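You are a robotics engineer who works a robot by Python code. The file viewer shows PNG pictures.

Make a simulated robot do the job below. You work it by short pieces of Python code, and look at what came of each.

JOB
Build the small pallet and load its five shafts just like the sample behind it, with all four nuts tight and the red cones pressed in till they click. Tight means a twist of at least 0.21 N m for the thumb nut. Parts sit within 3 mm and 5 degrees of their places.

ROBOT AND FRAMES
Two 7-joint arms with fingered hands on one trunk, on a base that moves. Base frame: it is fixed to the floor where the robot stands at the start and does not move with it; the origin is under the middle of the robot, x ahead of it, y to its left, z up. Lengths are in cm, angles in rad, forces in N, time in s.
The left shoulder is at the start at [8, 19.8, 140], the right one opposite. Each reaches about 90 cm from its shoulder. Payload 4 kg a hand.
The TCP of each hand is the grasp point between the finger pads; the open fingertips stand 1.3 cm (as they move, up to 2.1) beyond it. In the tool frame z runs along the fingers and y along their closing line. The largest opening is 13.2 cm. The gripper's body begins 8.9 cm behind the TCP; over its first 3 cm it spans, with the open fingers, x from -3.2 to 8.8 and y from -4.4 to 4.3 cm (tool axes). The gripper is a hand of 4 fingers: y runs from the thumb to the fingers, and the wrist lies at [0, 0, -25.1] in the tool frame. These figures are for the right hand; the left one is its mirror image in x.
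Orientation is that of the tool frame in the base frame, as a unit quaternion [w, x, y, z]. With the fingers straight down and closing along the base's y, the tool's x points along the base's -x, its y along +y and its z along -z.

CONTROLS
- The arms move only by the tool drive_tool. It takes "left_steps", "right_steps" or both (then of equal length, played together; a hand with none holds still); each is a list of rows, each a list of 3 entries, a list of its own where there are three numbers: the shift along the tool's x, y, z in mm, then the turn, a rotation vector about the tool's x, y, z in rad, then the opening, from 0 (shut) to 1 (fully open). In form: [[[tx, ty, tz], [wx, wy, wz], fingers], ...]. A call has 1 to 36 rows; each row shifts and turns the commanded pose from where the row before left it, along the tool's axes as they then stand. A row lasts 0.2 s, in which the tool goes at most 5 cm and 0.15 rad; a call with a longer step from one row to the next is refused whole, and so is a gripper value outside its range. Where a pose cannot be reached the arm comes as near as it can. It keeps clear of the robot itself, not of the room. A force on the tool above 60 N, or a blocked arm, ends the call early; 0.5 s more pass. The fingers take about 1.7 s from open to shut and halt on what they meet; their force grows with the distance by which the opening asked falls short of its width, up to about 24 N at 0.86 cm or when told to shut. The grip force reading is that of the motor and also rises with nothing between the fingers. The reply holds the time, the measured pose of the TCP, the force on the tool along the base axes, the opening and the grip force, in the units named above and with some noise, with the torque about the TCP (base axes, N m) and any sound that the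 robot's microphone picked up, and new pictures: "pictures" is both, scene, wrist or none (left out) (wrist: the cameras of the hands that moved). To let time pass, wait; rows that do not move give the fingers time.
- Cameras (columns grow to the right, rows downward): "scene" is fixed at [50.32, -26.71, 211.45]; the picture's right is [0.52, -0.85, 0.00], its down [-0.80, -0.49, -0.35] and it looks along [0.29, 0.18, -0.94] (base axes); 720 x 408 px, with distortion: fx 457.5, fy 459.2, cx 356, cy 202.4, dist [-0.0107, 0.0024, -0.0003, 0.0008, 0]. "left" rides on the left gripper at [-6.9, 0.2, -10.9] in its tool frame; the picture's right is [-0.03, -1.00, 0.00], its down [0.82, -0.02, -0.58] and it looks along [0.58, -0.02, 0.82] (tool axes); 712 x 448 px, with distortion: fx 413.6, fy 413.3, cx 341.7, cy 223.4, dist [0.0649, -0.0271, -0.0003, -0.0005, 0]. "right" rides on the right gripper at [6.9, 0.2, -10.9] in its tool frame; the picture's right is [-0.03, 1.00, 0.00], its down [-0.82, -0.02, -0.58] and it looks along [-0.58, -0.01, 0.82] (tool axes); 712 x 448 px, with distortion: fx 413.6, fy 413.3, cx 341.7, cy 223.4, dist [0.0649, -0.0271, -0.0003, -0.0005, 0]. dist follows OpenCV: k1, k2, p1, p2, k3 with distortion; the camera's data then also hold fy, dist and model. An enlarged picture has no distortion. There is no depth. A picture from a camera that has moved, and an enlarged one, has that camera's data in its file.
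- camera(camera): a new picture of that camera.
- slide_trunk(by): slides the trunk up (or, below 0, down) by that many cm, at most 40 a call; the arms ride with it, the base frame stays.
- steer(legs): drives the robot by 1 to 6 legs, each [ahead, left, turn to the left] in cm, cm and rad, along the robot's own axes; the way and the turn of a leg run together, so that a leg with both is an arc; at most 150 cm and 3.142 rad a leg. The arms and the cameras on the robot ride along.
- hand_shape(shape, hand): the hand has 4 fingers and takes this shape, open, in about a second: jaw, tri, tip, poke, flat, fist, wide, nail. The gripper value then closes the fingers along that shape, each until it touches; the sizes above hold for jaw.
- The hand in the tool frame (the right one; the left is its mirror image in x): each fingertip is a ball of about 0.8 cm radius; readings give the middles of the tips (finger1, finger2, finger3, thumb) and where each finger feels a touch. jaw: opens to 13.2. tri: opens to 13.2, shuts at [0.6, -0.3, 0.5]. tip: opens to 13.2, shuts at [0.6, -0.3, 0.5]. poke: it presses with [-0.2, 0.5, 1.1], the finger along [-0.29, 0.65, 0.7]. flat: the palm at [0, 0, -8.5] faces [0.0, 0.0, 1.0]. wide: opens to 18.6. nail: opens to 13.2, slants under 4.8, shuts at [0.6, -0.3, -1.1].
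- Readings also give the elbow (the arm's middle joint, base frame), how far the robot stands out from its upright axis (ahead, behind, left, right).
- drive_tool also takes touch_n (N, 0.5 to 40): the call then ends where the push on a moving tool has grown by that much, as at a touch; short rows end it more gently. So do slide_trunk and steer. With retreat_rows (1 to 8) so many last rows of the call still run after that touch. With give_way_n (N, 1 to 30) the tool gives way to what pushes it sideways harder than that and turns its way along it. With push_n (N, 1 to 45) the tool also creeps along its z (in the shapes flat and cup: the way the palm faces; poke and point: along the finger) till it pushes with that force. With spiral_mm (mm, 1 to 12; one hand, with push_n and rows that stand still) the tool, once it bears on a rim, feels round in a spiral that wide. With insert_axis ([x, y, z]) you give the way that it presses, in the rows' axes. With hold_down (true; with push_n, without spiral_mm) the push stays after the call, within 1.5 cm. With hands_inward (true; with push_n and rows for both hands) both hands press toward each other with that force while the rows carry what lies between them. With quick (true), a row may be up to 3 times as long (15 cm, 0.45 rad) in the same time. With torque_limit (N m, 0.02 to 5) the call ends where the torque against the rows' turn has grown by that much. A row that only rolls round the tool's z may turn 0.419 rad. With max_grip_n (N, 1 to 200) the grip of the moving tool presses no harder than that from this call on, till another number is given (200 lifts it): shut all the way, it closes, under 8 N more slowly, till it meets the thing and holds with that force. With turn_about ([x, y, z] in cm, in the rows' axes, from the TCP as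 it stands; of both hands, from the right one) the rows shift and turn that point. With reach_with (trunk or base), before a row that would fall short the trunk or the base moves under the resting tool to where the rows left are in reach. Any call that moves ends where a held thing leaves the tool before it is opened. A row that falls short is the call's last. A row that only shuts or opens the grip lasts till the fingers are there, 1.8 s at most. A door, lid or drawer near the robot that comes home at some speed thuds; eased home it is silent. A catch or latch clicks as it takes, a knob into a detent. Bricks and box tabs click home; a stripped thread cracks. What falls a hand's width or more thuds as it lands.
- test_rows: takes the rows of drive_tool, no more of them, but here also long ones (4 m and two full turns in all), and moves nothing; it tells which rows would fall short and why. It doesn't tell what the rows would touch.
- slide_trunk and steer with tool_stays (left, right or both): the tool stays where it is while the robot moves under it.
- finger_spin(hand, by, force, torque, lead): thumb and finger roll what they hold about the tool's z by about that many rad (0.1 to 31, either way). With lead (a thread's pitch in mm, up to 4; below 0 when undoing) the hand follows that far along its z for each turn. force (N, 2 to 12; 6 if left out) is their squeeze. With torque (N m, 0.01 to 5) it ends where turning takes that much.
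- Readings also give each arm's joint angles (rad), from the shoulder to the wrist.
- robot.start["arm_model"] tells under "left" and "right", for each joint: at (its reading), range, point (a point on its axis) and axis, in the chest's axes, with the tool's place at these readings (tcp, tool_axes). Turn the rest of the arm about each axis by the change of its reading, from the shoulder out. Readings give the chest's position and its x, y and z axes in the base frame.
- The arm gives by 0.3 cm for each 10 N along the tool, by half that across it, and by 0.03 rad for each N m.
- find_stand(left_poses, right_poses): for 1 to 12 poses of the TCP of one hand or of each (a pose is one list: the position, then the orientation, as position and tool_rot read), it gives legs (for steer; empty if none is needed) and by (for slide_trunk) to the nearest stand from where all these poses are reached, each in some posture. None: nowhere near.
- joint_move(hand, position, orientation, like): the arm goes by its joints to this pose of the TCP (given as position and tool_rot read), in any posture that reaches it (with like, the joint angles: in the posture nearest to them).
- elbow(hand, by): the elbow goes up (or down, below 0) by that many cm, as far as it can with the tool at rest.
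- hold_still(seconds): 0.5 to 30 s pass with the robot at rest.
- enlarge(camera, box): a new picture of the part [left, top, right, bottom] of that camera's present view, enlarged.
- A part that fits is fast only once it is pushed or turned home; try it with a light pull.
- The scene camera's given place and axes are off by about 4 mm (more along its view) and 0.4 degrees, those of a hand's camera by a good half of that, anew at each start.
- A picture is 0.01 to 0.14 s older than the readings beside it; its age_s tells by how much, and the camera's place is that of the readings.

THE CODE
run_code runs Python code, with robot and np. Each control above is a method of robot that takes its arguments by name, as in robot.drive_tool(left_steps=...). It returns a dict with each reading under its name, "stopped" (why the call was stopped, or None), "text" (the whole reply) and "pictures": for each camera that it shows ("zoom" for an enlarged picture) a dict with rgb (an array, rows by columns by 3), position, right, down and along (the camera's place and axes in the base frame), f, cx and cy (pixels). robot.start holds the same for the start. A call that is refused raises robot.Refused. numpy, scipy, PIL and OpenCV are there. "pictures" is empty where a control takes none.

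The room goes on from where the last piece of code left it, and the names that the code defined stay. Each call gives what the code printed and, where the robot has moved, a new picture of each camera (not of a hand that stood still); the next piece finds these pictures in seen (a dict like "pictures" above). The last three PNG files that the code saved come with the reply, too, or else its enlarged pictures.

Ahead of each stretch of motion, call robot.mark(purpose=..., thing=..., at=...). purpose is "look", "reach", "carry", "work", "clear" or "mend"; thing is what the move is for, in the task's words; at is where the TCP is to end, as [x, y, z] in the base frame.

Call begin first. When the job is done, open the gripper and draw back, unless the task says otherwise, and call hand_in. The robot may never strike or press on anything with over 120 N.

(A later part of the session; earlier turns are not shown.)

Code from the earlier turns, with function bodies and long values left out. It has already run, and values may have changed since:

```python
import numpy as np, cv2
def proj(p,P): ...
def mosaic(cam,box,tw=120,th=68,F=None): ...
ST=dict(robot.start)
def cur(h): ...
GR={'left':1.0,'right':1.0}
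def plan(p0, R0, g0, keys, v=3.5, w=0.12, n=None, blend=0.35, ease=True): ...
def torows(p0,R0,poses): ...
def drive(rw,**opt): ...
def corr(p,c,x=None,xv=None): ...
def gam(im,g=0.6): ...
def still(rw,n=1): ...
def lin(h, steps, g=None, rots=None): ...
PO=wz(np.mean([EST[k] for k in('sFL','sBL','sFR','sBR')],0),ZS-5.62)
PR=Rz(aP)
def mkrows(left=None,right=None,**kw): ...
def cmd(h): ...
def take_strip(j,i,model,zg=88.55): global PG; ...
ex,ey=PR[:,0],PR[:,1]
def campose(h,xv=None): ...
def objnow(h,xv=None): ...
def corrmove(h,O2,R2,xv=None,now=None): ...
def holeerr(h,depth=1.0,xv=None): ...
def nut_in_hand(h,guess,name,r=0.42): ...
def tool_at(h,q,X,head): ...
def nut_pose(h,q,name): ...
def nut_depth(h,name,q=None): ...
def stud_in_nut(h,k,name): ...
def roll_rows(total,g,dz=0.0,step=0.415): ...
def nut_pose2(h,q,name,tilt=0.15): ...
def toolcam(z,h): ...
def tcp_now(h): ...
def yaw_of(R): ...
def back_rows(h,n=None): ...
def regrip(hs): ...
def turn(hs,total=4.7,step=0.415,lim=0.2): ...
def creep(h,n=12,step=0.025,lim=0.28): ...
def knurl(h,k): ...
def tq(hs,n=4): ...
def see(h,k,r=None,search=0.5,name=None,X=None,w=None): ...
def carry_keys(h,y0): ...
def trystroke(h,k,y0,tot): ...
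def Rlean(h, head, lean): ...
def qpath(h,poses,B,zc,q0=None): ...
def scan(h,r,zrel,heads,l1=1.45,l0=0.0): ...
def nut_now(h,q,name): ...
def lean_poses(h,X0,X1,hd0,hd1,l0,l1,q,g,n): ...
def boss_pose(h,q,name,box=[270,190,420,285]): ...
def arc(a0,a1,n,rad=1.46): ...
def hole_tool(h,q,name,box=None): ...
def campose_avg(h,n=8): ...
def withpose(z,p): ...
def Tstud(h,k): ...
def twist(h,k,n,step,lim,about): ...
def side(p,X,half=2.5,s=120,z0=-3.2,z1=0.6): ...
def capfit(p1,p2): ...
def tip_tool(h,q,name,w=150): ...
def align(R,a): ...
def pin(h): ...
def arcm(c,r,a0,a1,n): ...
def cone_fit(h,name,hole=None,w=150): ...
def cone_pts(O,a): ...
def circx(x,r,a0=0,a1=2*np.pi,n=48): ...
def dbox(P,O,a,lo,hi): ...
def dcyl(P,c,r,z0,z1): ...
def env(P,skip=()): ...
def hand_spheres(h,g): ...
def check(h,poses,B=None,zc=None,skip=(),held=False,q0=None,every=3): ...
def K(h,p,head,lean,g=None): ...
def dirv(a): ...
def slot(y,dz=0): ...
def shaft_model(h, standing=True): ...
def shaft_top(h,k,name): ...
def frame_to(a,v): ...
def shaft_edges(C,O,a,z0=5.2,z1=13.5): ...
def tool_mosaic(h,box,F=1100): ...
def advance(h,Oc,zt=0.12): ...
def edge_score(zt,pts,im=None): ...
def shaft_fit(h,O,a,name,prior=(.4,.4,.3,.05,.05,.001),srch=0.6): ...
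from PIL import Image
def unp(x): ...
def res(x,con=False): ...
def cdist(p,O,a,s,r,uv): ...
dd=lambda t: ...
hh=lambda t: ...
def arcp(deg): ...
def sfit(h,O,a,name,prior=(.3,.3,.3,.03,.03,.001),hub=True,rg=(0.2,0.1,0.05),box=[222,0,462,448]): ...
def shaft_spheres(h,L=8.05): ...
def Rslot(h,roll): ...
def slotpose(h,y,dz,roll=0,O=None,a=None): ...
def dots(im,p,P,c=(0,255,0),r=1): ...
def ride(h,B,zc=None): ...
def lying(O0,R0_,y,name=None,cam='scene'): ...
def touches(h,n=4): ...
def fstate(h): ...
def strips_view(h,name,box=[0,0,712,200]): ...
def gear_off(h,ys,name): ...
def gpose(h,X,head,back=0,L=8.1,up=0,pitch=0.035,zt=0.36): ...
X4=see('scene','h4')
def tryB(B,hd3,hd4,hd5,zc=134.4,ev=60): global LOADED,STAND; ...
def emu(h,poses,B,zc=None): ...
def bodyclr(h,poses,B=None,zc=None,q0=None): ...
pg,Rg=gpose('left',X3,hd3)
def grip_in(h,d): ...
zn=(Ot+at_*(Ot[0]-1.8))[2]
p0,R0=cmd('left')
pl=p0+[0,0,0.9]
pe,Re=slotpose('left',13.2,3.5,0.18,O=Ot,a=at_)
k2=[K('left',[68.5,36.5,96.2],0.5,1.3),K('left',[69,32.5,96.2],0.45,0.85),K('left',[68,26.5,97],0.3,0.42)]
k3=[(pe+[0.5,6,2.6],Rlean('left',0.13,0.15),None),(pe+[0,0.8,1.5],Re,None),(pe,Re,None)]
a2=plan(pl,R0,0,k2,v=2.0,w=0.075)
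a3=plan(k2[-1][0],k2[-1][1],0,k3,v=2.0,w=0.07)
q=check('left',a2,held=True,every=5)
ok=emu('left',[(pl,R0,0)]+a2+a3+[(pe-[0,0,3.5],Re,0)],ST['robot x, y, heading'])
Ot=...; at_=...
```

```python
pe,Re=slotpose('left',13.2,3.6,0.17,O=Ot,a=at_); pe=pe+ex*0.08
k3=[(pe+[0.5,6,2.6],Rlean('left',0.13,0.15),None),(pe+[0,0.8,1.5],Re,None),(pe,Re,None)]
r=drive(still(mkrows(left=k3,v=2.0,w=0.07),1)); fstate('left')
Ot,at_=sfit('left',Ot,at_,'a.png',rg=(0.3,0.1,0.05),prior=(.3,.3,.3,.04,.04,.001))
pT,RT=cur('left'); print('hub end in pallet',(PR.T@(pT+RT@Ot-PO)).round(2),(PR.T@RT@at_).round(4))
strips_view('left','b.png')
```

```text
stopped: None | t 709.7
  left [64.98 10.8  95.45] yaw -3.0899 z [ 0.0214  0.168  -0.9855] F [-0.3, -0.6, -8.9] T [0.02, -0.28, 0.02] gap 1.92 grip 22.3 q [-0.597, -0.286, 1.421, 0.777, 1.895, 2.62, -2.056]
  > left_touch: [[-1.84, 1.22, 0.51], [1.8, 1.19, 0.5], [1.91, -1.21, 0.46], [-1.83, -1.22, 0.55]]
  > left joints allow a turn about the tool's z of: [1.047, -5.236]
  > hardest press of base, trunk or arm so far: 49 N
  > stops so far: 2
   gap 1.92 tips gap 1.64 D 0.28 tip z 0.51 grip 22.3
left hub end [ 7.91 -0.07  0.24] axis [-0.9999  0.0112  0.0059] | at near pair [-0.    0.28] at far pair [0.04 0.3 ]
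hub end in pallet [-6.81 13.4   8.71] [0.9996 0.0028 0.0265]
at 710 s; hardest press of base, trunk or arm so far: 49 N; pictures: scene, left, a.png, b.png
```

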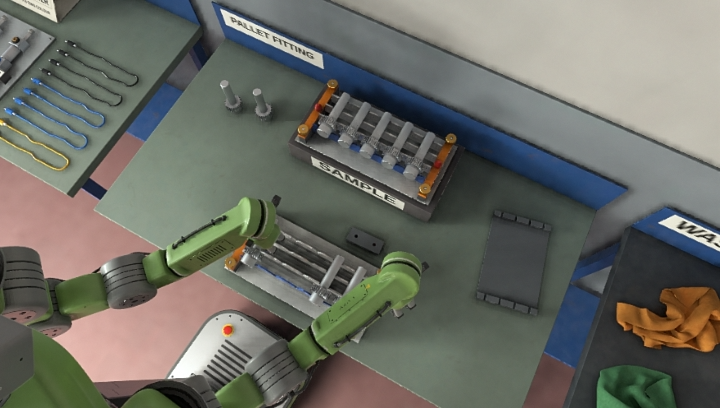

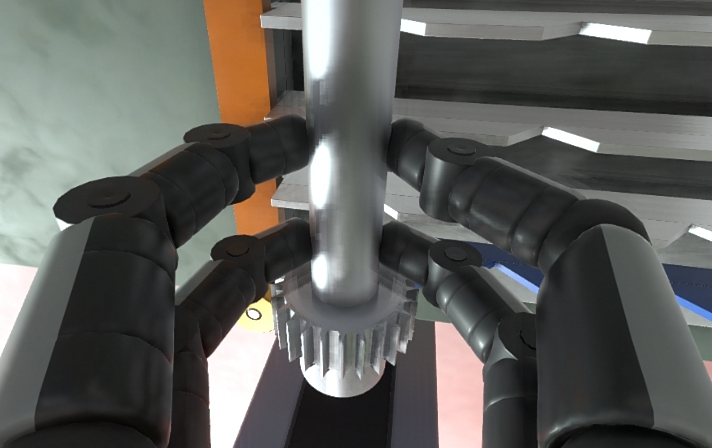

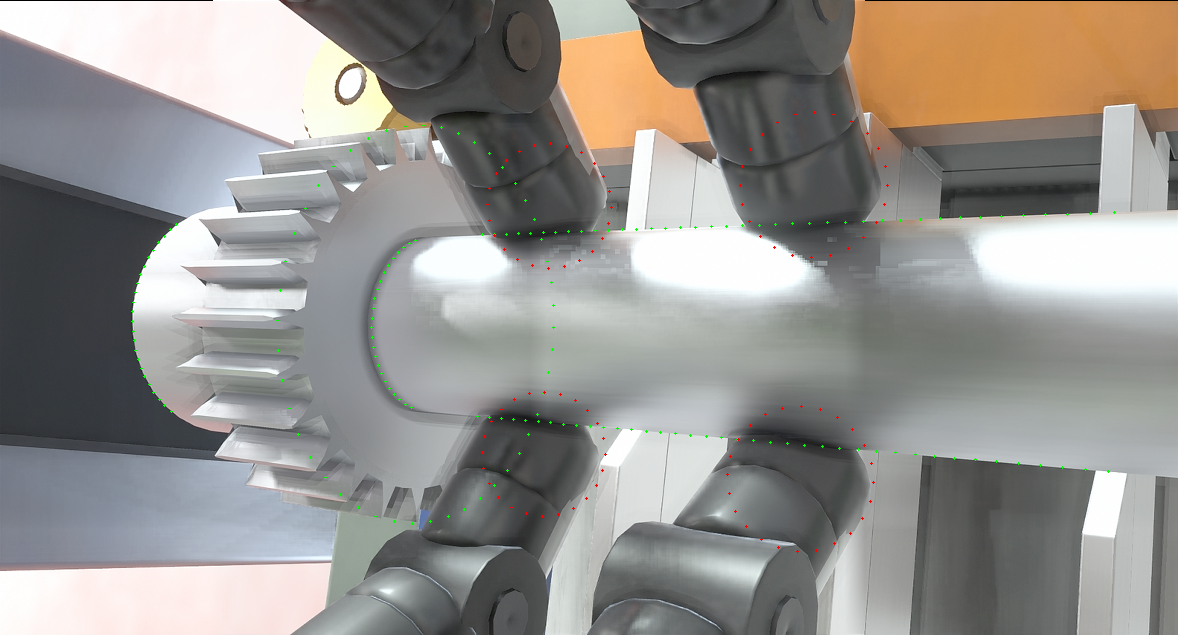

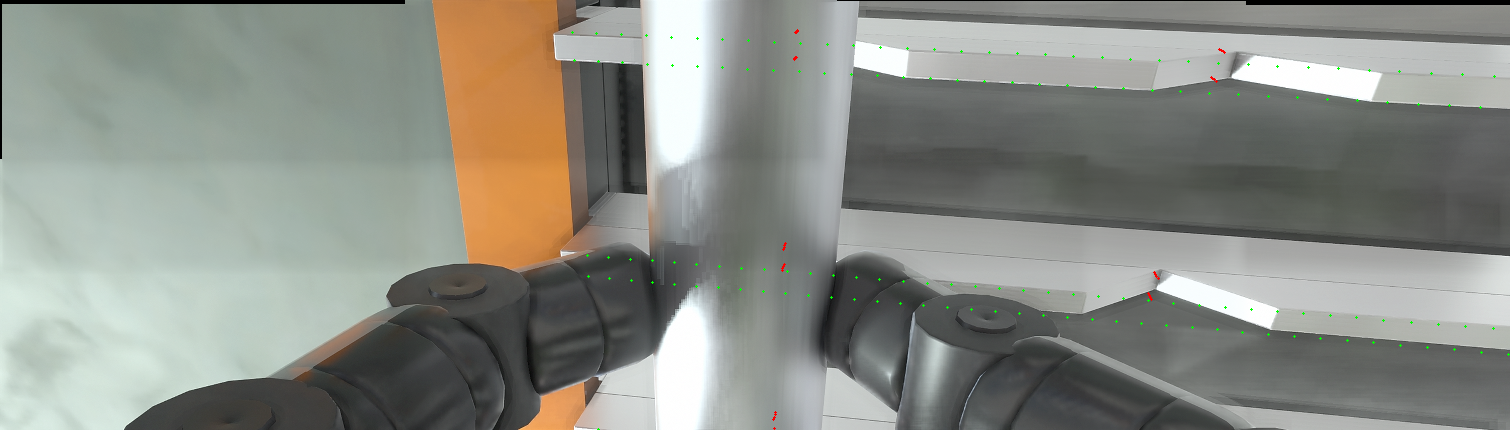

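```python
def lower(h,dx,dy,depth):
    ds=[0.3,0.6,0.75,0.7]; ds=list(np.array(ds+[0.5,0.3])/3.15*(depth-0.45))+[0.2,0.15,0.12,0.1,0.1,0.1,0.1,0.1]
    st=[np.array([0,0,-d])+(ex*dx+ey*dy)*(0.5 if i<2 else 0) for i,d in enumerate(ds)]
    r=drive(still(lin(h,st),2),touch_n=7); fstate(h); return r
robot.mark(purpose='carry',thing='shaft',at=[64.85,10.55,91.7])
r=lower('left',-0.14,-0.25,3.6)
Ot,at_=sfit('left',Ot,at_,'a.png',rg=(0.4,0.2,0.1,0.05),prior=(.3,.3,.3,.04,.04,.001))
pT,RT=cur('left'); print('hub end in pallet',(PR.T@(pT+RT@Ot-PO)).round(2),(PR.T@RT@at_).round(4))
strips_view('left','b.png')
```

```text
stopped: stopped in row 10 (left hand): the force on the tool changed by as much as was asked; the commanded pose now lies on the row's line, as far along as the tool got | t 712.4
  left [64.83 10.31 92.05] yaw -3.0933 z [ 0.0137  0.1698 -0.9854] F [0.9, 3.1, -4.8] T [-0.01, -0.1, -0.09] gap 1.89 grip 22.2 q [-0.604, -0.253, 1.276, 0.84, 1.979, 2.525, -1.969]
  > left_touch: [[-1.76, 1.15, 0.5], [1.75, 1.17, 0.48], [1.78, -1.21, 0.54], [-1.69, -1.22, 0.41]]
  > left joints allow a turn about the tool's z of: [1.222, -5.236]
  > hardest press of base, trunk or arm so far: 49 N
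  > stops so far: 2
  > stopped in row 10 (left hand): the force on the tool changed by as much as was asked; the commanded pose now lies on the row's line, as far along as the tool got
   gap 1.89 tips gap 1.71 D 0.18 tip z 0.48 grip 22.2
left hub end [7.99 0.09 0.27] axis [-1.     -0.0047  0.0077] | at near pair [0.06 0.32] at far pair [0.04 0.34]
hub end in pallet [-7.06 13.11  5.38] [ 0.9998 -0.016   0.0138]
at 712 s; hardest press of base, trunk or arm so far: 49 N; pictures: scene, left, a.png, b.png
```

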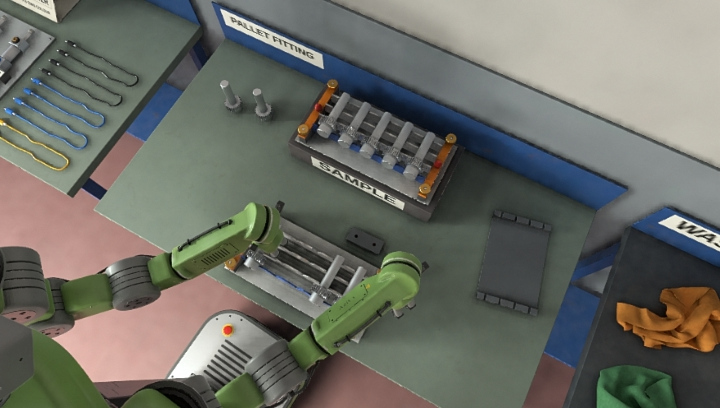

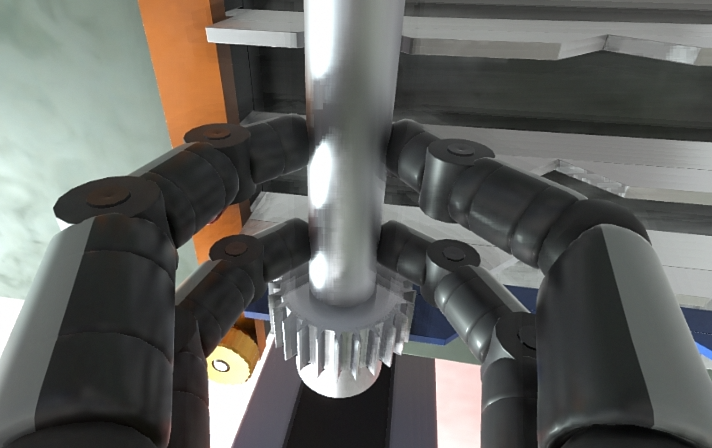

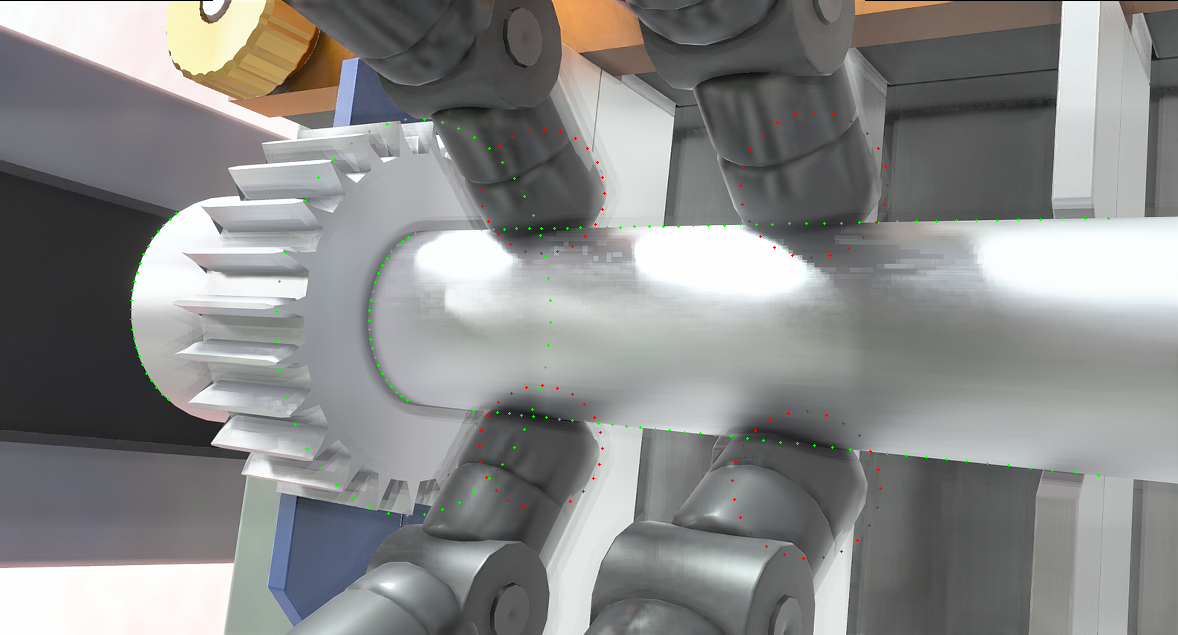

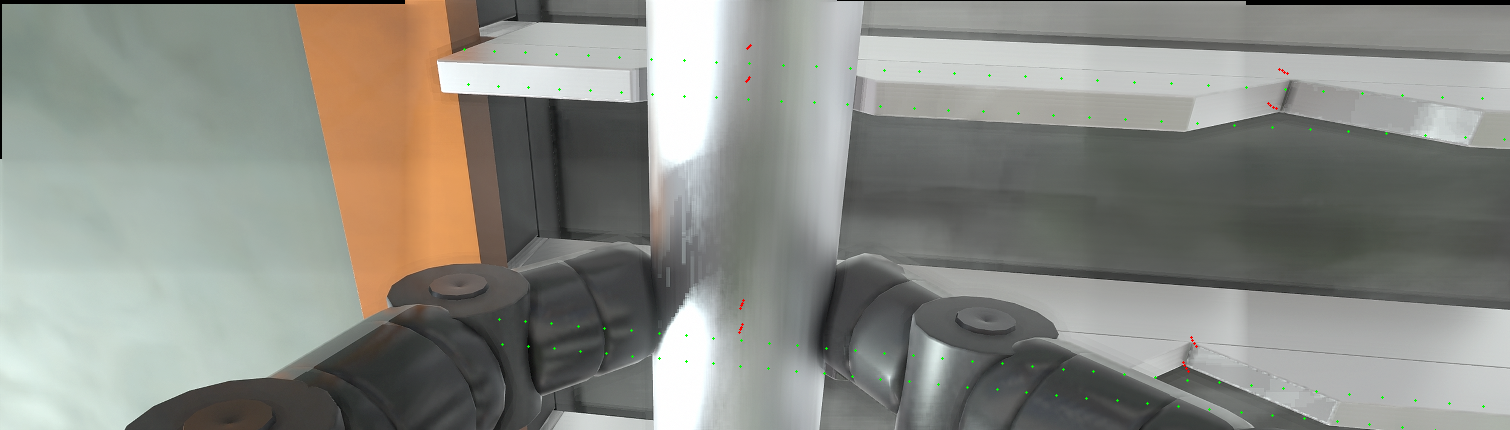

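```python
r=drive(still(lin('left',[ey*0.09+[0,0,-0.13],ey*0.08+[0,0,-0.13]]),2)); 
robot.mark(purpose='clear',thing='shaft',at=[64.8,9.7,96.4])
rows=[[[0,0,0],[0,0,0],0.25],[[0,0,0],[0,0,0],0.25]]+[[[0,0,-d],[0,0,0],0.25] for d in(4,9,12,11,7,3)]
r=drive({'left_steps':rows}); fstate('left')
def cmp_view(h,ys,name,box):
    z=corr(mosaic(h,box,tw=120,th=76,F=1900),h); im=gam(z['rgb'],0.8).copy()
    for y in ys:
        O=PO+PR@np.array([-7,y,5.22]); Rs=frame_to(ex,z['position']-O)
        m=np.vstack([arcm([0,0,4.4],1.2,-1.3,1.3,24),arcm([0,0,0.1],1.8,-1.2,1.2,24)]); dots(im,z,O+m[:,:3]@Rs.T,(0,255,0))
    for x in(-1.8,-5.4):
        for dx in(-0.2,0.2):
            P=PO+np.array([[x+dx,y,5.05] for y in np.arange(-17,17,0.3)])@PR.T; dots(im,z,P[(P-z['position'])@z['along']>4],(255,0,0))
    Image.fromarray(im).save(name); q=proj(z,[O+Rs@[1.8,0,0],O+Rs@[1.8,0,1],O+Rs@[1.2,0,4.4],O+Rs@[1.2,0,5.4]]); print('px/cm hub, base',(q[0]-q[1])[1].round(1),(q[2]-q[3])[1].round(1))
cmp_view('left',(13.2,),'a.png',[230,170,470,335])
```

```text
stopped: None | t 713.3
  left [64.74 10.5  91.83] yaw -3.0933 z [ 0.0137  0.1678 -0.9857] F [1.5, 1.5, -3.6] T [-0.05, 0.03, -0.09] gap 1.89 grip 22.0 q [-0.602, -0.257, 1.272, 0.845, 1.983, 2.52, -1.965]
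  > left_mean force: [1.56, 1.74, -3.59]
  > left_touch: [[-1.76, 1.21, 0.47], [1.82, 1.14, 0.52], [1.78, -1.16, 0.49], [-1.72, -1.18, 0.39]]
  > right_mean force: [0.09, -0.02, 0.13]
  > left joints allow a turn about the tool's z of: [1.222, -5.236]
  > hardest press of base, trunk or arm so far: 49 N
  > stops so far: 2
stopped: None | t 717.5
  left [64.37  9.8  96.27] yaw -3.0897 z [ 0.0173  0.1719 -0.985 ] F [0.4, 0.1, 0.3] T [-0.02, 0.03, -0.01] gap 3.22 grip 0.0 q [-0.621, -0.264, 1.443, 0.735, 1.871, 2.649, -2.058]
  > left joints allow a turn about the tool's z of: [1.047, -5.236]
  > hardest press of base, trunk or arm so far: 49 N
  > stops so far: 2
   gap 3.22 tips gap 3.31 D -0.09 tip z 0.58 grip 0.0
px/cm hub, base 72.4 93.1
at 717 s; hardest press of base, trunk or arm so far: 49 N; pictures: scene, left, a.png
```

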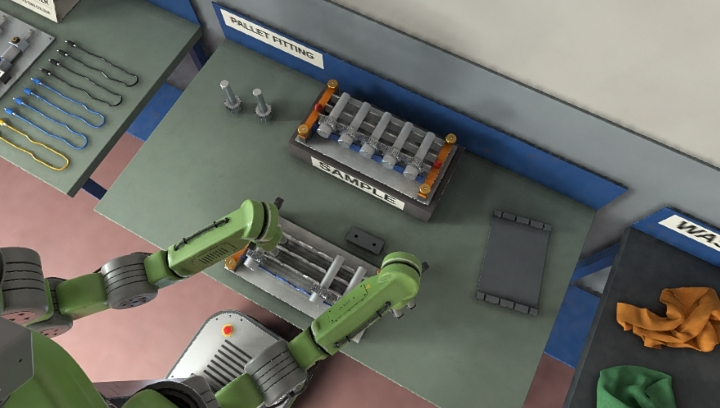

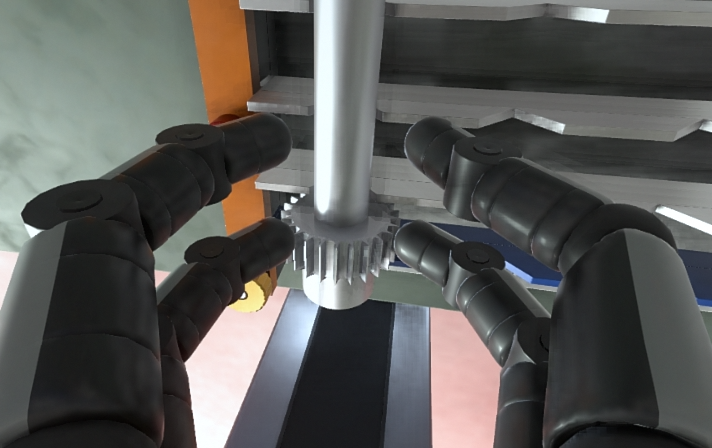

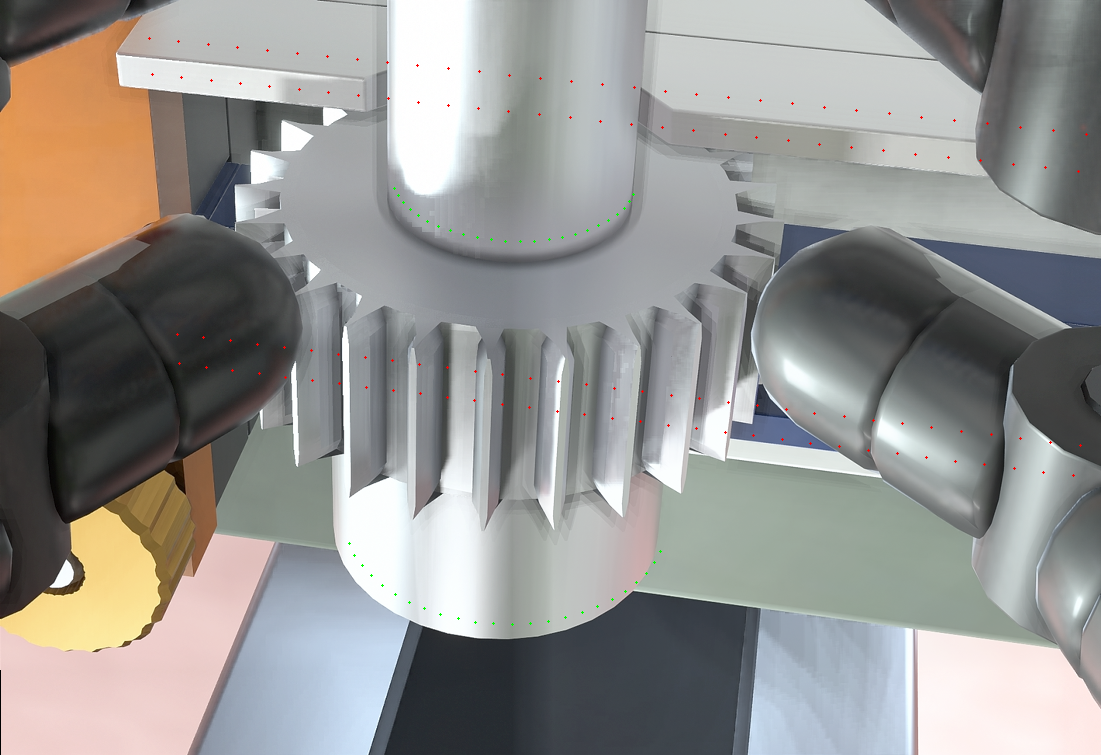

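```python
LOADED=[-13.2,-6.6,13.2]; STAND=['h4','h5']
p0,R0=cmd('left'); hd=0.42; pg,Rg=gpose('left',X4,hd,L=8.05,pitch=0.045); pb,_=gpose('left',X4,hd,2.6,L=8.05,pitch=0.045)
k1=[(p0+[1.5,2.5,1.6],Rlean('left',0.12,0.12),0.27),K('left',[74,26,98],0.42,0.5,0.3),K('left',pb-dirv(hd)*9+[0,0,2.6],hd+0.22,1.15,0.34),K('left',pb-dirv(hd)*2.8+[0,0,0.8],hd+0.08,1.52,0.34),(pb,Rg,0.34)]
a1=plan(p0,R0,0.25,k1,v=3,w=0.11); check('left',a1,every=4); bodyclr('left',a1)
rw={'left_steps':torows(p0,R0,a1)}; t=robot.test_rows(left_steps=torows(p0,R0,a1+[(pg,Rg,0.3)]))['text']; print(t)
if 'every row' in t:
    robot.mark(purpose='reach',thing='shaft',at=[float(x) for x in pg])
    r=drive(rw); pT,RT=cur('left'); print(RT.T@(X4-pT),RT.T@np.array([0,0,1.]))
    Ot,at_=sfit('left',RT.T@(X4-pT)+[0,0.2,0],RT.T@np.array([0,0,1.]),'a.png',rg=(0.4,0.2,0.1,0.05),prior=(.3,.4,.3,.005,.005,.001))
    Image.fromarray(lying(PO,PR,13.2)).save('b.png')
```

```text
left n 21 ik err 0.001 max dq 0.37 {'table': (1.3, 20, 26), 'pallet': (2.9, 0, 5), 'h4': (1.2, 20, 0), 'h5': (2.5, 20, 6), 'slot13': (1.4, 0, 5)}
    0 [-0.6  -0.28  1.43  0.79  1.91  2.62 -2.05] 0.0
    4 [-0.41 -0.44  1.32  1.2   2.07  2.39 -1.9 ] 0.0
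    8 [-0.25 -0.43  1.1   1.4   2.14  2.   -1.64] 0.0
    12 [-0.15 -0.34  0.81  1.42  2.11  1.39 -1.23] 0.0
    16 [-0.03 -0.12  0.47  1.27  1.82  0.76 -0.59] 0.001
    20 [ 0.1   0.27 -0.03  1.12  0.79  0.48  0.57] 0.001
    20 [ 0.1   0.27 -0.03  1.12  0.79  0.48  0.57] 0.001
   upper arm: min 21.1 at 13 [  3.1  20.3 -16.1] first 23.3 last [ 12.2  20.2 -16.2]
every row is in reach
left fingertips at the last pose, as now bent (base frame): [[94.8, 47.8, 94.8], [94.9, 48.0, 91.2], [97.0, 43.4, 91.2], [96.8, 43.5, 94.9]]
stopped: None | t 722.8
  left [92.95 44.31 92.92] yaw 0.3392 z [0.9115 0.409  0.044 ] F [0.0, 0.4, 1.0] T [0.02, 0.01, -0.01] gap 4.27 grip 0.1 q [0.094, 0.223, 0.047, 1.07, 0.77, 0.501, 0.583]
  > left joints allow a turn about the tool's z of: [3.665, -2.269]
  > hardest press of base, trunk or arm so far: 49 N
  > stops so far: 2
[7.996235   0.06764708 2.69537425] [-0.99902363 -0.00364167  0.04402878]
left hub end [8.08 0.19 2.85] axis [-0.999  -0.0038  0.0451] | at near pair [0.16 3.13] at far pair [0.15 3.29]
y 13.2 centre [-0.12 13.19  5.22] axis [ 1.    -0.012 -0.004]
at 723 s; hardest press of base, trunk or arm so far: 49 N; pictures: scene, left, a.png, b.png
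```

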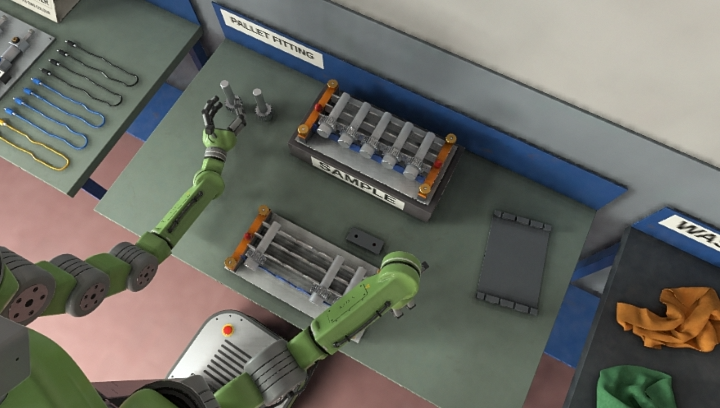

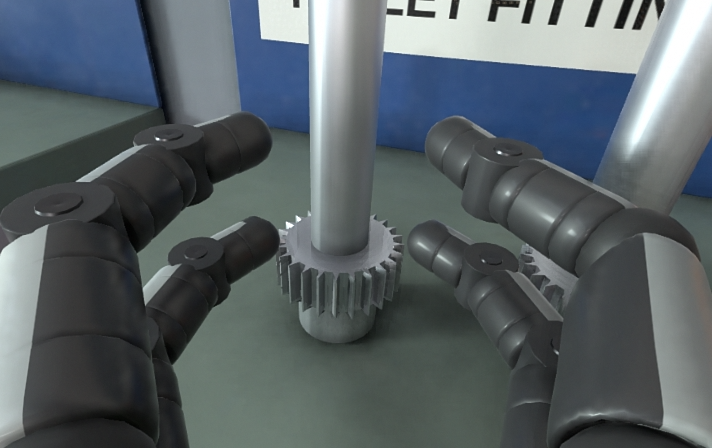

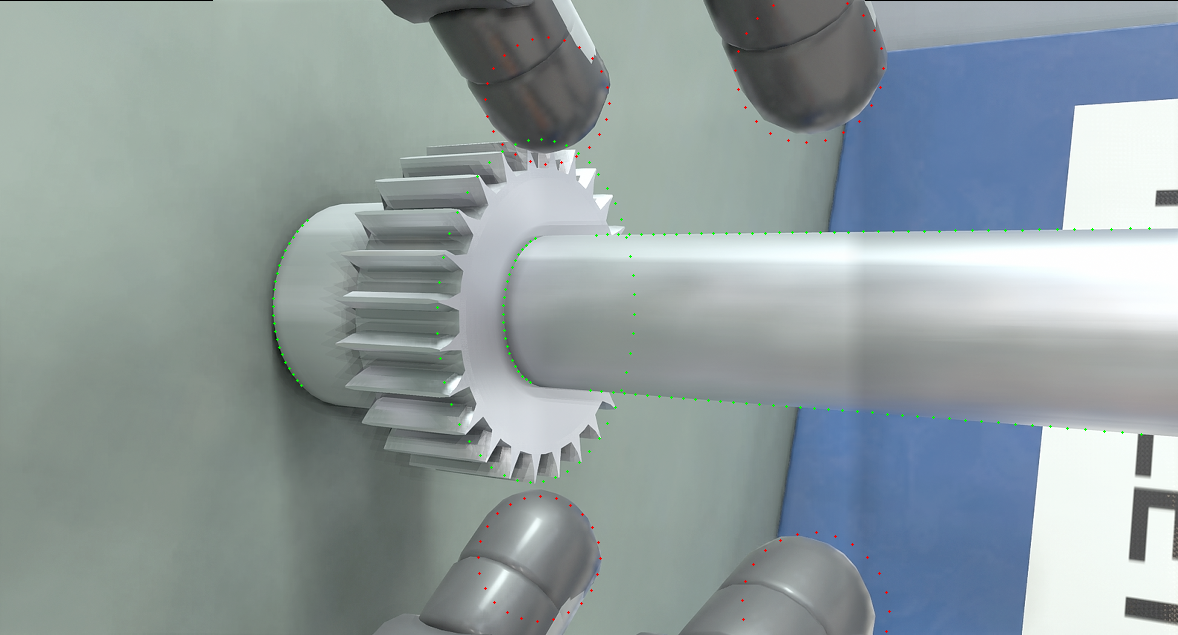

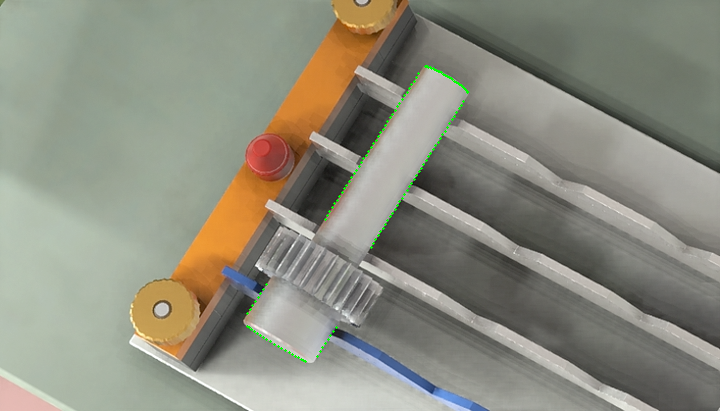

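```python
def grip2(h,d,pitch):
    s=1 if h=='right' else -1; d=np.array(d)*10; g=GR[h]; av=np.array([s,0,pitch]); av/=np.linalg.norm(av)
    rows=[[list(map(float,d*w)),[0,0,0],g_] for w,g_ in zip((0.15,0.27,0.27,0.19,0.09,0.03),(g,g,0.31,0.28,0.25,0.25))]
    r=drive({h+'_steps':rows})
    O,a=sfit(h,np.array([-8.05*s,0.02,0.32-6.25*pitch]),av,'a.png',rg=(0.3,0.2,0.1,0.05),prior=(.3,.3,.3,.01,.005,.001))
    zn=(O+a*(abs(O[0])-1.8))[2]; c=np.array([0,O[1]+7*a[1]-0.02,zn-0.29]); c[np.abs(c)<0.06]=0; print('corr',c)
    if np.abs(c).max()>0.5: return O,a,False
    r=drive({h+'_steps':[[list(map(float,c*10)),[0,0,0],0.22],[[0,0,0],[0,0,0],0.22]]+[[[0,0,0],[0,0,0],0.0]]*3},max_grip_n=4); fstate(h)
    O,a=sfit(h,O-c,a,'a.png',rg=(0.3,0.2,0.1,0.05),prior=(.3,.3,.3,.01,.005,.001)); zn=(O+a*(abs(O[0])-1.8))[2]
    if not 0.16<zn<0.43: return O,a,False
    r=drive({h+'_steps':[[[0,0,0],[0,0,0],0.0]]*5},max_grip_n=22); fstate(h)
    O,a=sfit(h,O,a,'a.png',rg=(0.3,0.2,0.1,0.05),prior=(.3,.3,.3,.01,.01,.001)); return O,a,True
Ot,at_,ok=grip2('left',[-0.03,0.14,2.74],0.045); print(ok)
```

```text
stopped: None | t 724.3
  left [95.48 45.65 93.03] yaw 0.3653 z [0.9119 0.4079 0.0457] F [0.6, -1.4, 0.3] T [0.01, 0.0, 0.01] gap 3.24 grip 0.0 q [0.12, 0.344, 0.002, 0.958, 0.665, 0.508, 0.686]
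  > left joints allow a turn about the tool's z of: [3.84, -2.269]
  > hardest press of base, trunk or arm so far: 49 N
  > stops so far: 2
left hub end [ 8.1  -0.02 -0.09] axis [-0.9989 -0.0029  0.0466] | at near pair [-0.04  0.21] at far pair [-0.05  0.37]
corr [ 0.         -0.0650197  -0.08517353]
stopped: None | t 725.8
  left [95.46 45.63 93.16] yaw 0.3367 z [0.9102 0.4118 0.0454] F [0.3, -0.3, -0.1] T [0.01, 0.03, 0.0] gap 2.16 grip 4.4 q [0.117, 0.335, 0.007, 0.965, 0.681, 0.506, 0.672]
  > left_mean force: [-0.35, -0.17, -0.06]
  > left_touch: [[-1.79, 1.14, 0.42], [1.85, 1.17, 0.39], [1.83, -1.15, 0.55], [-1.92, -1.16, 0.58]]
  > right_mean force: [0.12, 0.06, -0.14]
  > left joints allow a turn about the tool's z of: [3.84, -2.269]
  > hardest press of base, trunk or arm so far: 49 N
  > stops so far: 2
   gap 2.16 tips gap 2.03 D 0.13 tip z 0.51 grip 4.4
left hub end [8.19 0.08 0.08] axis [-0.9989 -0.0031  0.0471] | at near pair [0.06 0.38] at far pair [0.05 0.55]
stopped: None | t 726.9
  left [95.51 45.62 93.17] yaw 0.3653 z [0.9119 0.4079 0.0457] F [1.4, 0.3, -0.2] T [0.01, -0.07, 0.0] gap 2.02 grip 22.2 q [0.117, 0.337, 0.005, 0.965, 0.674, 0.51, 0.677]
  > left_mean force: [0.57, 0.56, -0.06]
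  > left_touch: [[-1.82, 1.21, 0.5], [1.83, 1.19, 0.4], [1.77, -1.15, 0.43], [-1.97, -1.14, 0.48]]
  > right_mean force: [0.13, -0.13, -0.01]
  > left joints allow a turn about the tool's z of: [3.84, -2.269]
  > hardest press of base, trunk or arm so far: 49 N
  > stops so far: 2
   gap 2.02 tips gap 1.73 D 0.29 tip z 0.41 grip 22.2
left hub end [8.24 0.11 0.04] axis [-0.9989 -0.003   0.0467] | at near pair [0.09 0.34] at far pair [0.08 0.51]
True
at 727 s; hardest press of base, trunk or arm so far: 49 N; pictures: scene, left, a.png
```

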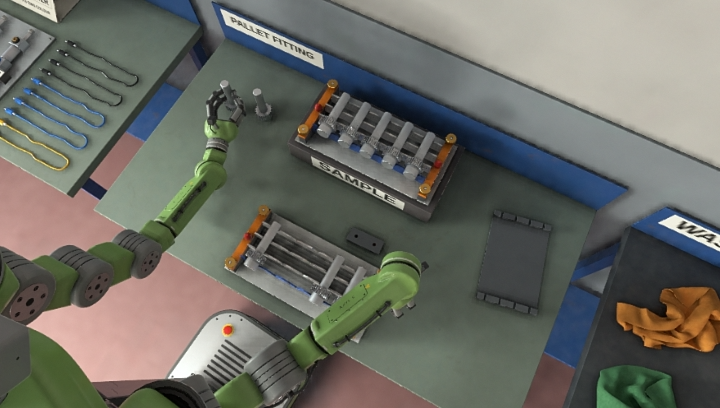

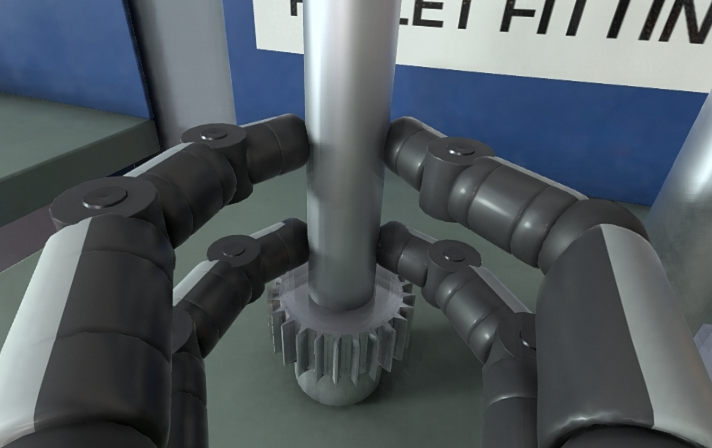

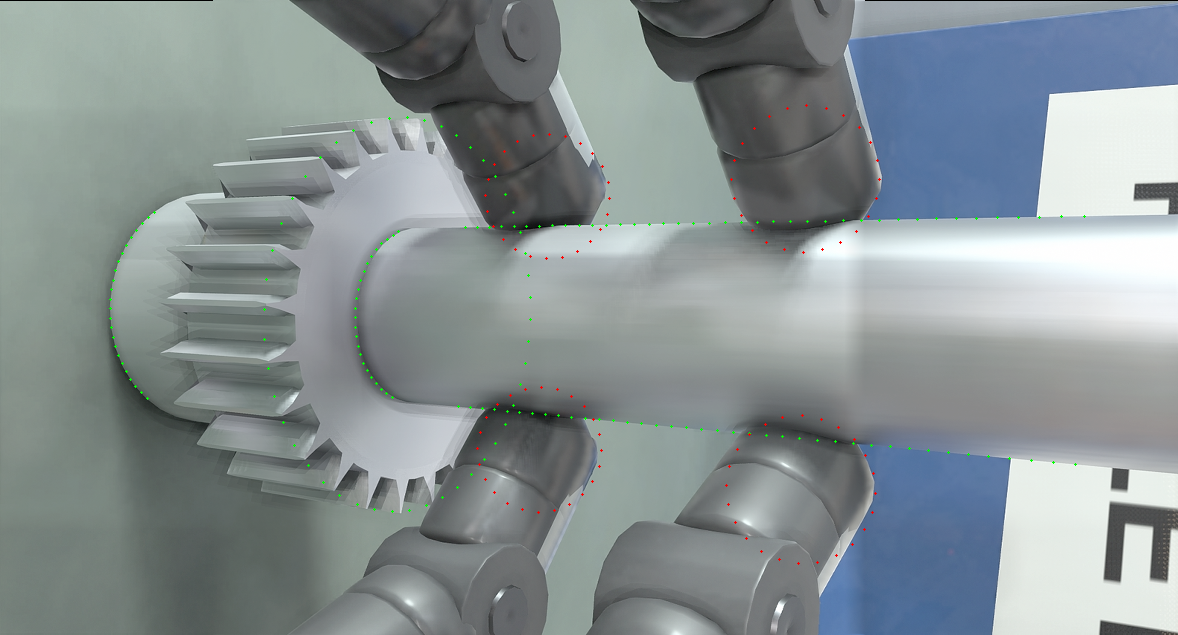

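```python
STAND=['h5']; p0,R0=cmd('left'); pl=p0+[0,0,0.9]
pe,Re=slotpose('left',6.6,3.5,0,O=Ot,a=at_)
k2=[K('left',[90.5,44,95.6],0.6,1.32),K('left',[83,37.5,95.0],0.52,0.85),K('left',[75.5,30,95.2],0.35,0.42)]
k3=[K('left',[69.5,20.5,98.6],0.18,0.18),K('left',[66.3,11,99.4],0.08,0.06),(pe+[0.1,2.2,3.7],Re,None),(pe+[0,0.2,1.4],Re,None),(pe,Re,None)]
a2=plan(pl,R0,0,k2,v=2.2,w=0.075); a3=plan(k2[-1][0],k2[-1][1],0,k3,v=2.2,w=0.07)
q=check('left',a2,held=True,every=6); check('left',a3[:-3],held=True,q0=q,every=6); bodyclr('left',a2+a3)
ok=emu('left',[(pl,R0,0)]+a2+a3+[(pe-[0,0,3.5],Re,0)],ST['robot x, y, heading'])
if ok:
    robot.mark(purpose='carry',thing='shaft',at=[float(x) for x in pe-[0,0,3.5]])
    r=drive(still(lin('left',[[0,0,d] for d in(0.1,0.15,0.15,0.15,0.2,0.15)]),2)); fstate('left')
    Ot,at_=sfit('left',Ot,at_,'a.png',rg=(0.3,0.2,0.1,0.05),prior=(.3,.3,.3,.02,.02,.001))
    if not r['stopped'] and r['left_mean force'][2]<-7.5 and Ot[0]<8.4:
        r=drive(still(mkrows(left=k2,v=2.2,w=0.075),1)); fstate('left')
        Ot,at_=sfit('left',Ot+[0,0,0.3],at_+[0,0,-0.03],'a.png',rg=(0.5,0.3,0.1,0.05),prior=(.3,.3,.3,.04,.04,.001))
```

```text
left n 20 ik err 0.001 max dq 0.32 {'table': (0.1, 0, 26), 'h5': (3.4, 0, 8)}
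    0 [0.11 0.29 0.07 1.01 0.85 0.46 0.52] 0.001
    6 [-0.01 -0.17  0.75  1.06  1.97  0.83 -0.75] 0.0
    12 [-0.06 -0.42  1.1   1.15  2.31  1.35 -1.34] 0.0
    18 [-0.1  -0.51  1.34  1.09  2.36  1.85 -1.73] 0.0
    19 [-0.1  -0.51  1.36  1.08  2.36  1.88 -1.75] 0.0
left n 14 ik err 0.000 max dq 0.08 {'pallet': (2.9, 6, 27), 'slot13': (1.6, 12, 27)}
    0 [-0.11 -0.51  1.37  1.08  2.35  1.91 -1.76] 0.0
    6 [-0.3  -0.53  1.6   0.91  2.21  2.31 -1.97] 0.0
    12 [-0.56 -0.31  1.57  0.69  2.15  2.47 -1.91] 0.0
    13 [-0.6  -0.25  1.52  0.67  2.16  2.46 -1.87] 0.0
   upper arm: min 20.5 at 12 [  1.1  20.2 -15.4] first 25.2 last [  5.3  21.7 -16.5]
   test: ['every row is in reach'] 39
stopped: None | t 729.5
  left [95.25 45.68 93.78] yaw 0.3449 z [0.9103 0.4118 0.0427] F [-0.1, -0.6, -8.5] T [-0.02, 0.0, 0.01] gap 2.02 grip 22.4 q [0.117, 0.295, 0.047, 1.009, 0.761, 0.473, 0.602]
  > left_mean force: [0.22, 0.05, -8.5]
  > left_touch: [[-1.75, 1.19, 0.5], [1.81, 1.25, 0.42], [1.87, -1.13, 0.22], [-1.77, -1.08, 0.48]]
  > right_mean force: [0.14, 0.03, -0.05]
  > left joints allow a turn about the tool's z of: [3.84, -2.269]
  > hardest press of base, trunk or arm so far: 49 N
  > stops so far: 2
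   gap 2.02 tips gap 1.69 D 0.33 tip z 0.42 grip 22.4
left hub end [ 8.21  0.1  -0.14] axis [-0.9978 -0.0021  0.066 ] | at near pair [0.09 0.28] at far pair [0.08 0.52]
stopped: None | t 734.1
  left [75.53 29.91 95.21] yaw -2.7944 z [ 0.3861  0.1412 -0.9116] F [-0.9, -0.1, -7.6] T [0.07, -0.25, 0.03] gap 2.02 grip 21.8 q [-0.106, -0.489, 1.281, 1.173, 2.335, 1.922, -1.768]
  > left_touch: [[-1.79, 1.24, 0.55], [1.75, 1.25, 0.43], [1.73, -1.09, 0.54], [-1.83, -1.06, 0.47]]
  > left joints allow a turn about the tool's z of: [1.222, -5.061]
  > hardest press of base, trunk or arm so far: 49 N
  > stops so far: 2
   gap 2.02 tips gap 1.69 D 0.33 tip z 0.40 grip 21.8
left hub end [8.07 0.14 0.18] axis [-0.9995 -0.007   0.0306] | at near pair [0.09 0.37] at far pair [0.07 0.48]
at 734 s; hardest press of base, trunk or arm so far: 49 N; pictures: scene, left, a.png
```

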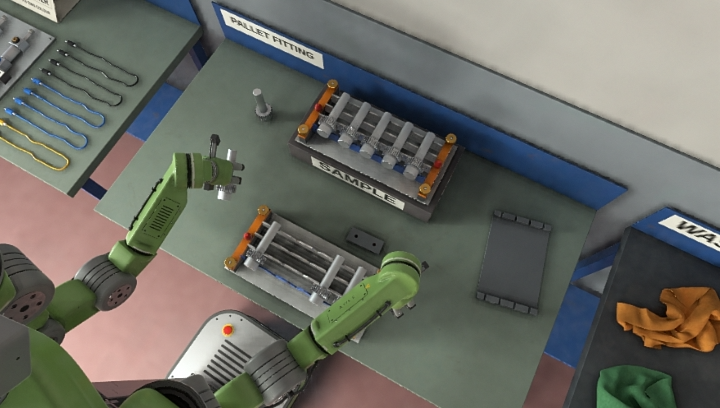

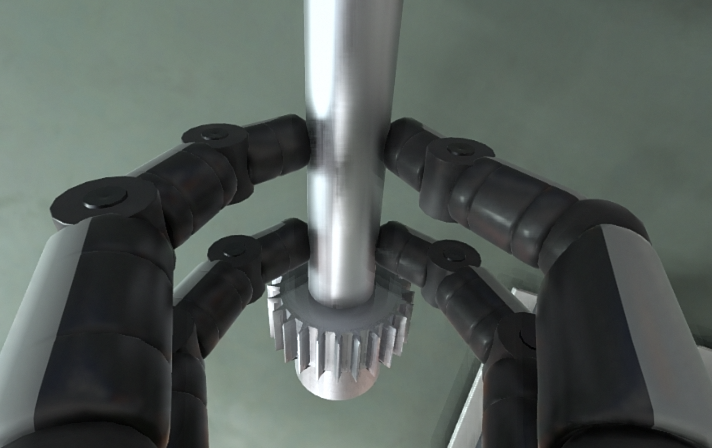

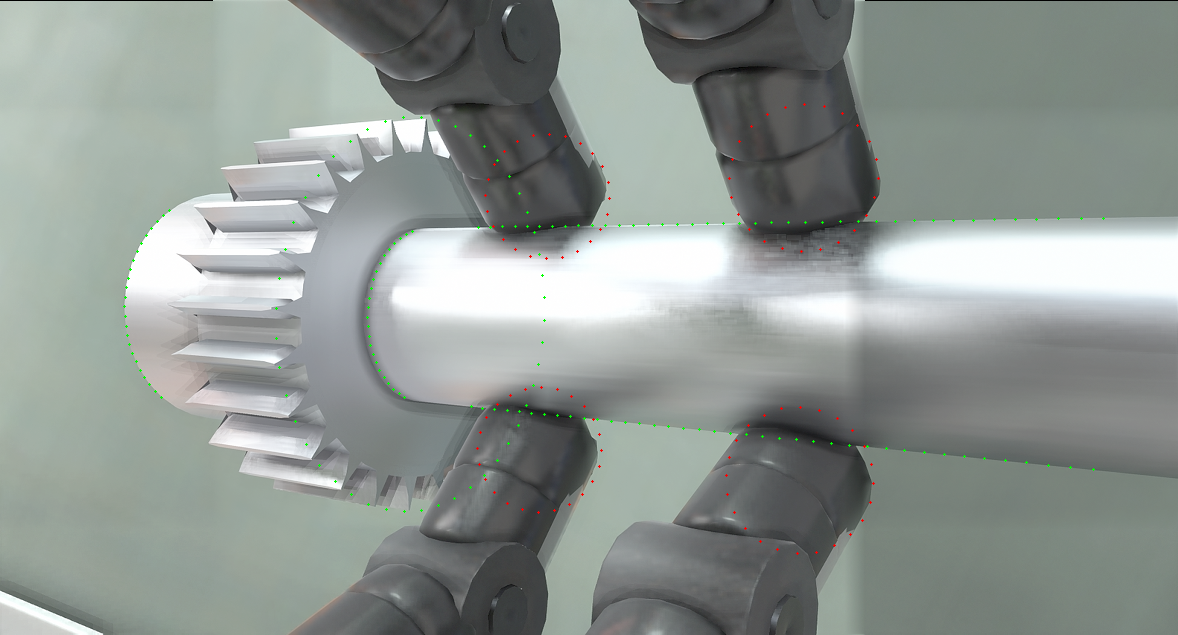

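```python
pe,Re=slotpose('left',6.6,3.6,0,O=Ot+[0.03,0,0.1],a=at_+[0,0,-0.012])
k3=[K('left',[69.5,20.5,98.8],0.18,0.18),K('left',[66.3,11,99.6],0.08,0.06),(pe+[0.1,2.0,3.7],Re,None),(pe+[0,0.1,1.4],Re,None),(pe,Re,None)]
r=drive(still(mkrows(left=k3,v=2.2,w=0.07),1)); fstate('left')
Ot,at_=sfit('left',Ot+[0,0,0.1],at_+[0,0,-0.012],'a.png',rg=(0.3,0.1,0.05),prior=(.3,.3,.3,.04,.04,.001))
pT,RT=cur('left'); print('hub end in pallet',(PR.T@(pT+RT@Ot-PO)).round(2),(PR.T@RT@at_).round(4))
strips_view('left','b.png')
```

```text
stopped: stopped in row 16 (left hand): the held thing left the tool; the commanded pose is now the measured one | t 737.7
  left [65.44  5.57 99.  ] yaw -3.0696 z [ 0.0138  0.0065 -0.9999] F [0.2, 0.1, -0.8] T [-0.01, 0.03, -0.02] gap 0.41 grip 0.0 q [-0.609, -0.194, 1.457, 0.709, 2.08, 2.581, -1.937]
  > left joints allow a turn about the tool's z of: [1.222, -5.061]
  > hardest press of base, trunk or arm so far: 49 N
  > stops so far: 2
  > stopped in row 16 (left hand): the held thing left the tool; the commanded pose is now the measured one
   gap 0.41 tips gap 0.29 D 0.12 tip z 0.50 grip 0.0
left hub end [ 7.98 -0.02  0.12] axis [-9.99e-01 -3.00e-04  4.43e-02] | at near pair [-0.02  0.39] at far pair [-0.02  0.55]
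hub end in pallet [-6.74  8.   12.53] [ 0.9995  0.0111 -0.0301]
at 738 s; hardest press of base, trunk or arm so far: 49 N; pictures: scene, left, a.png, b.png
```

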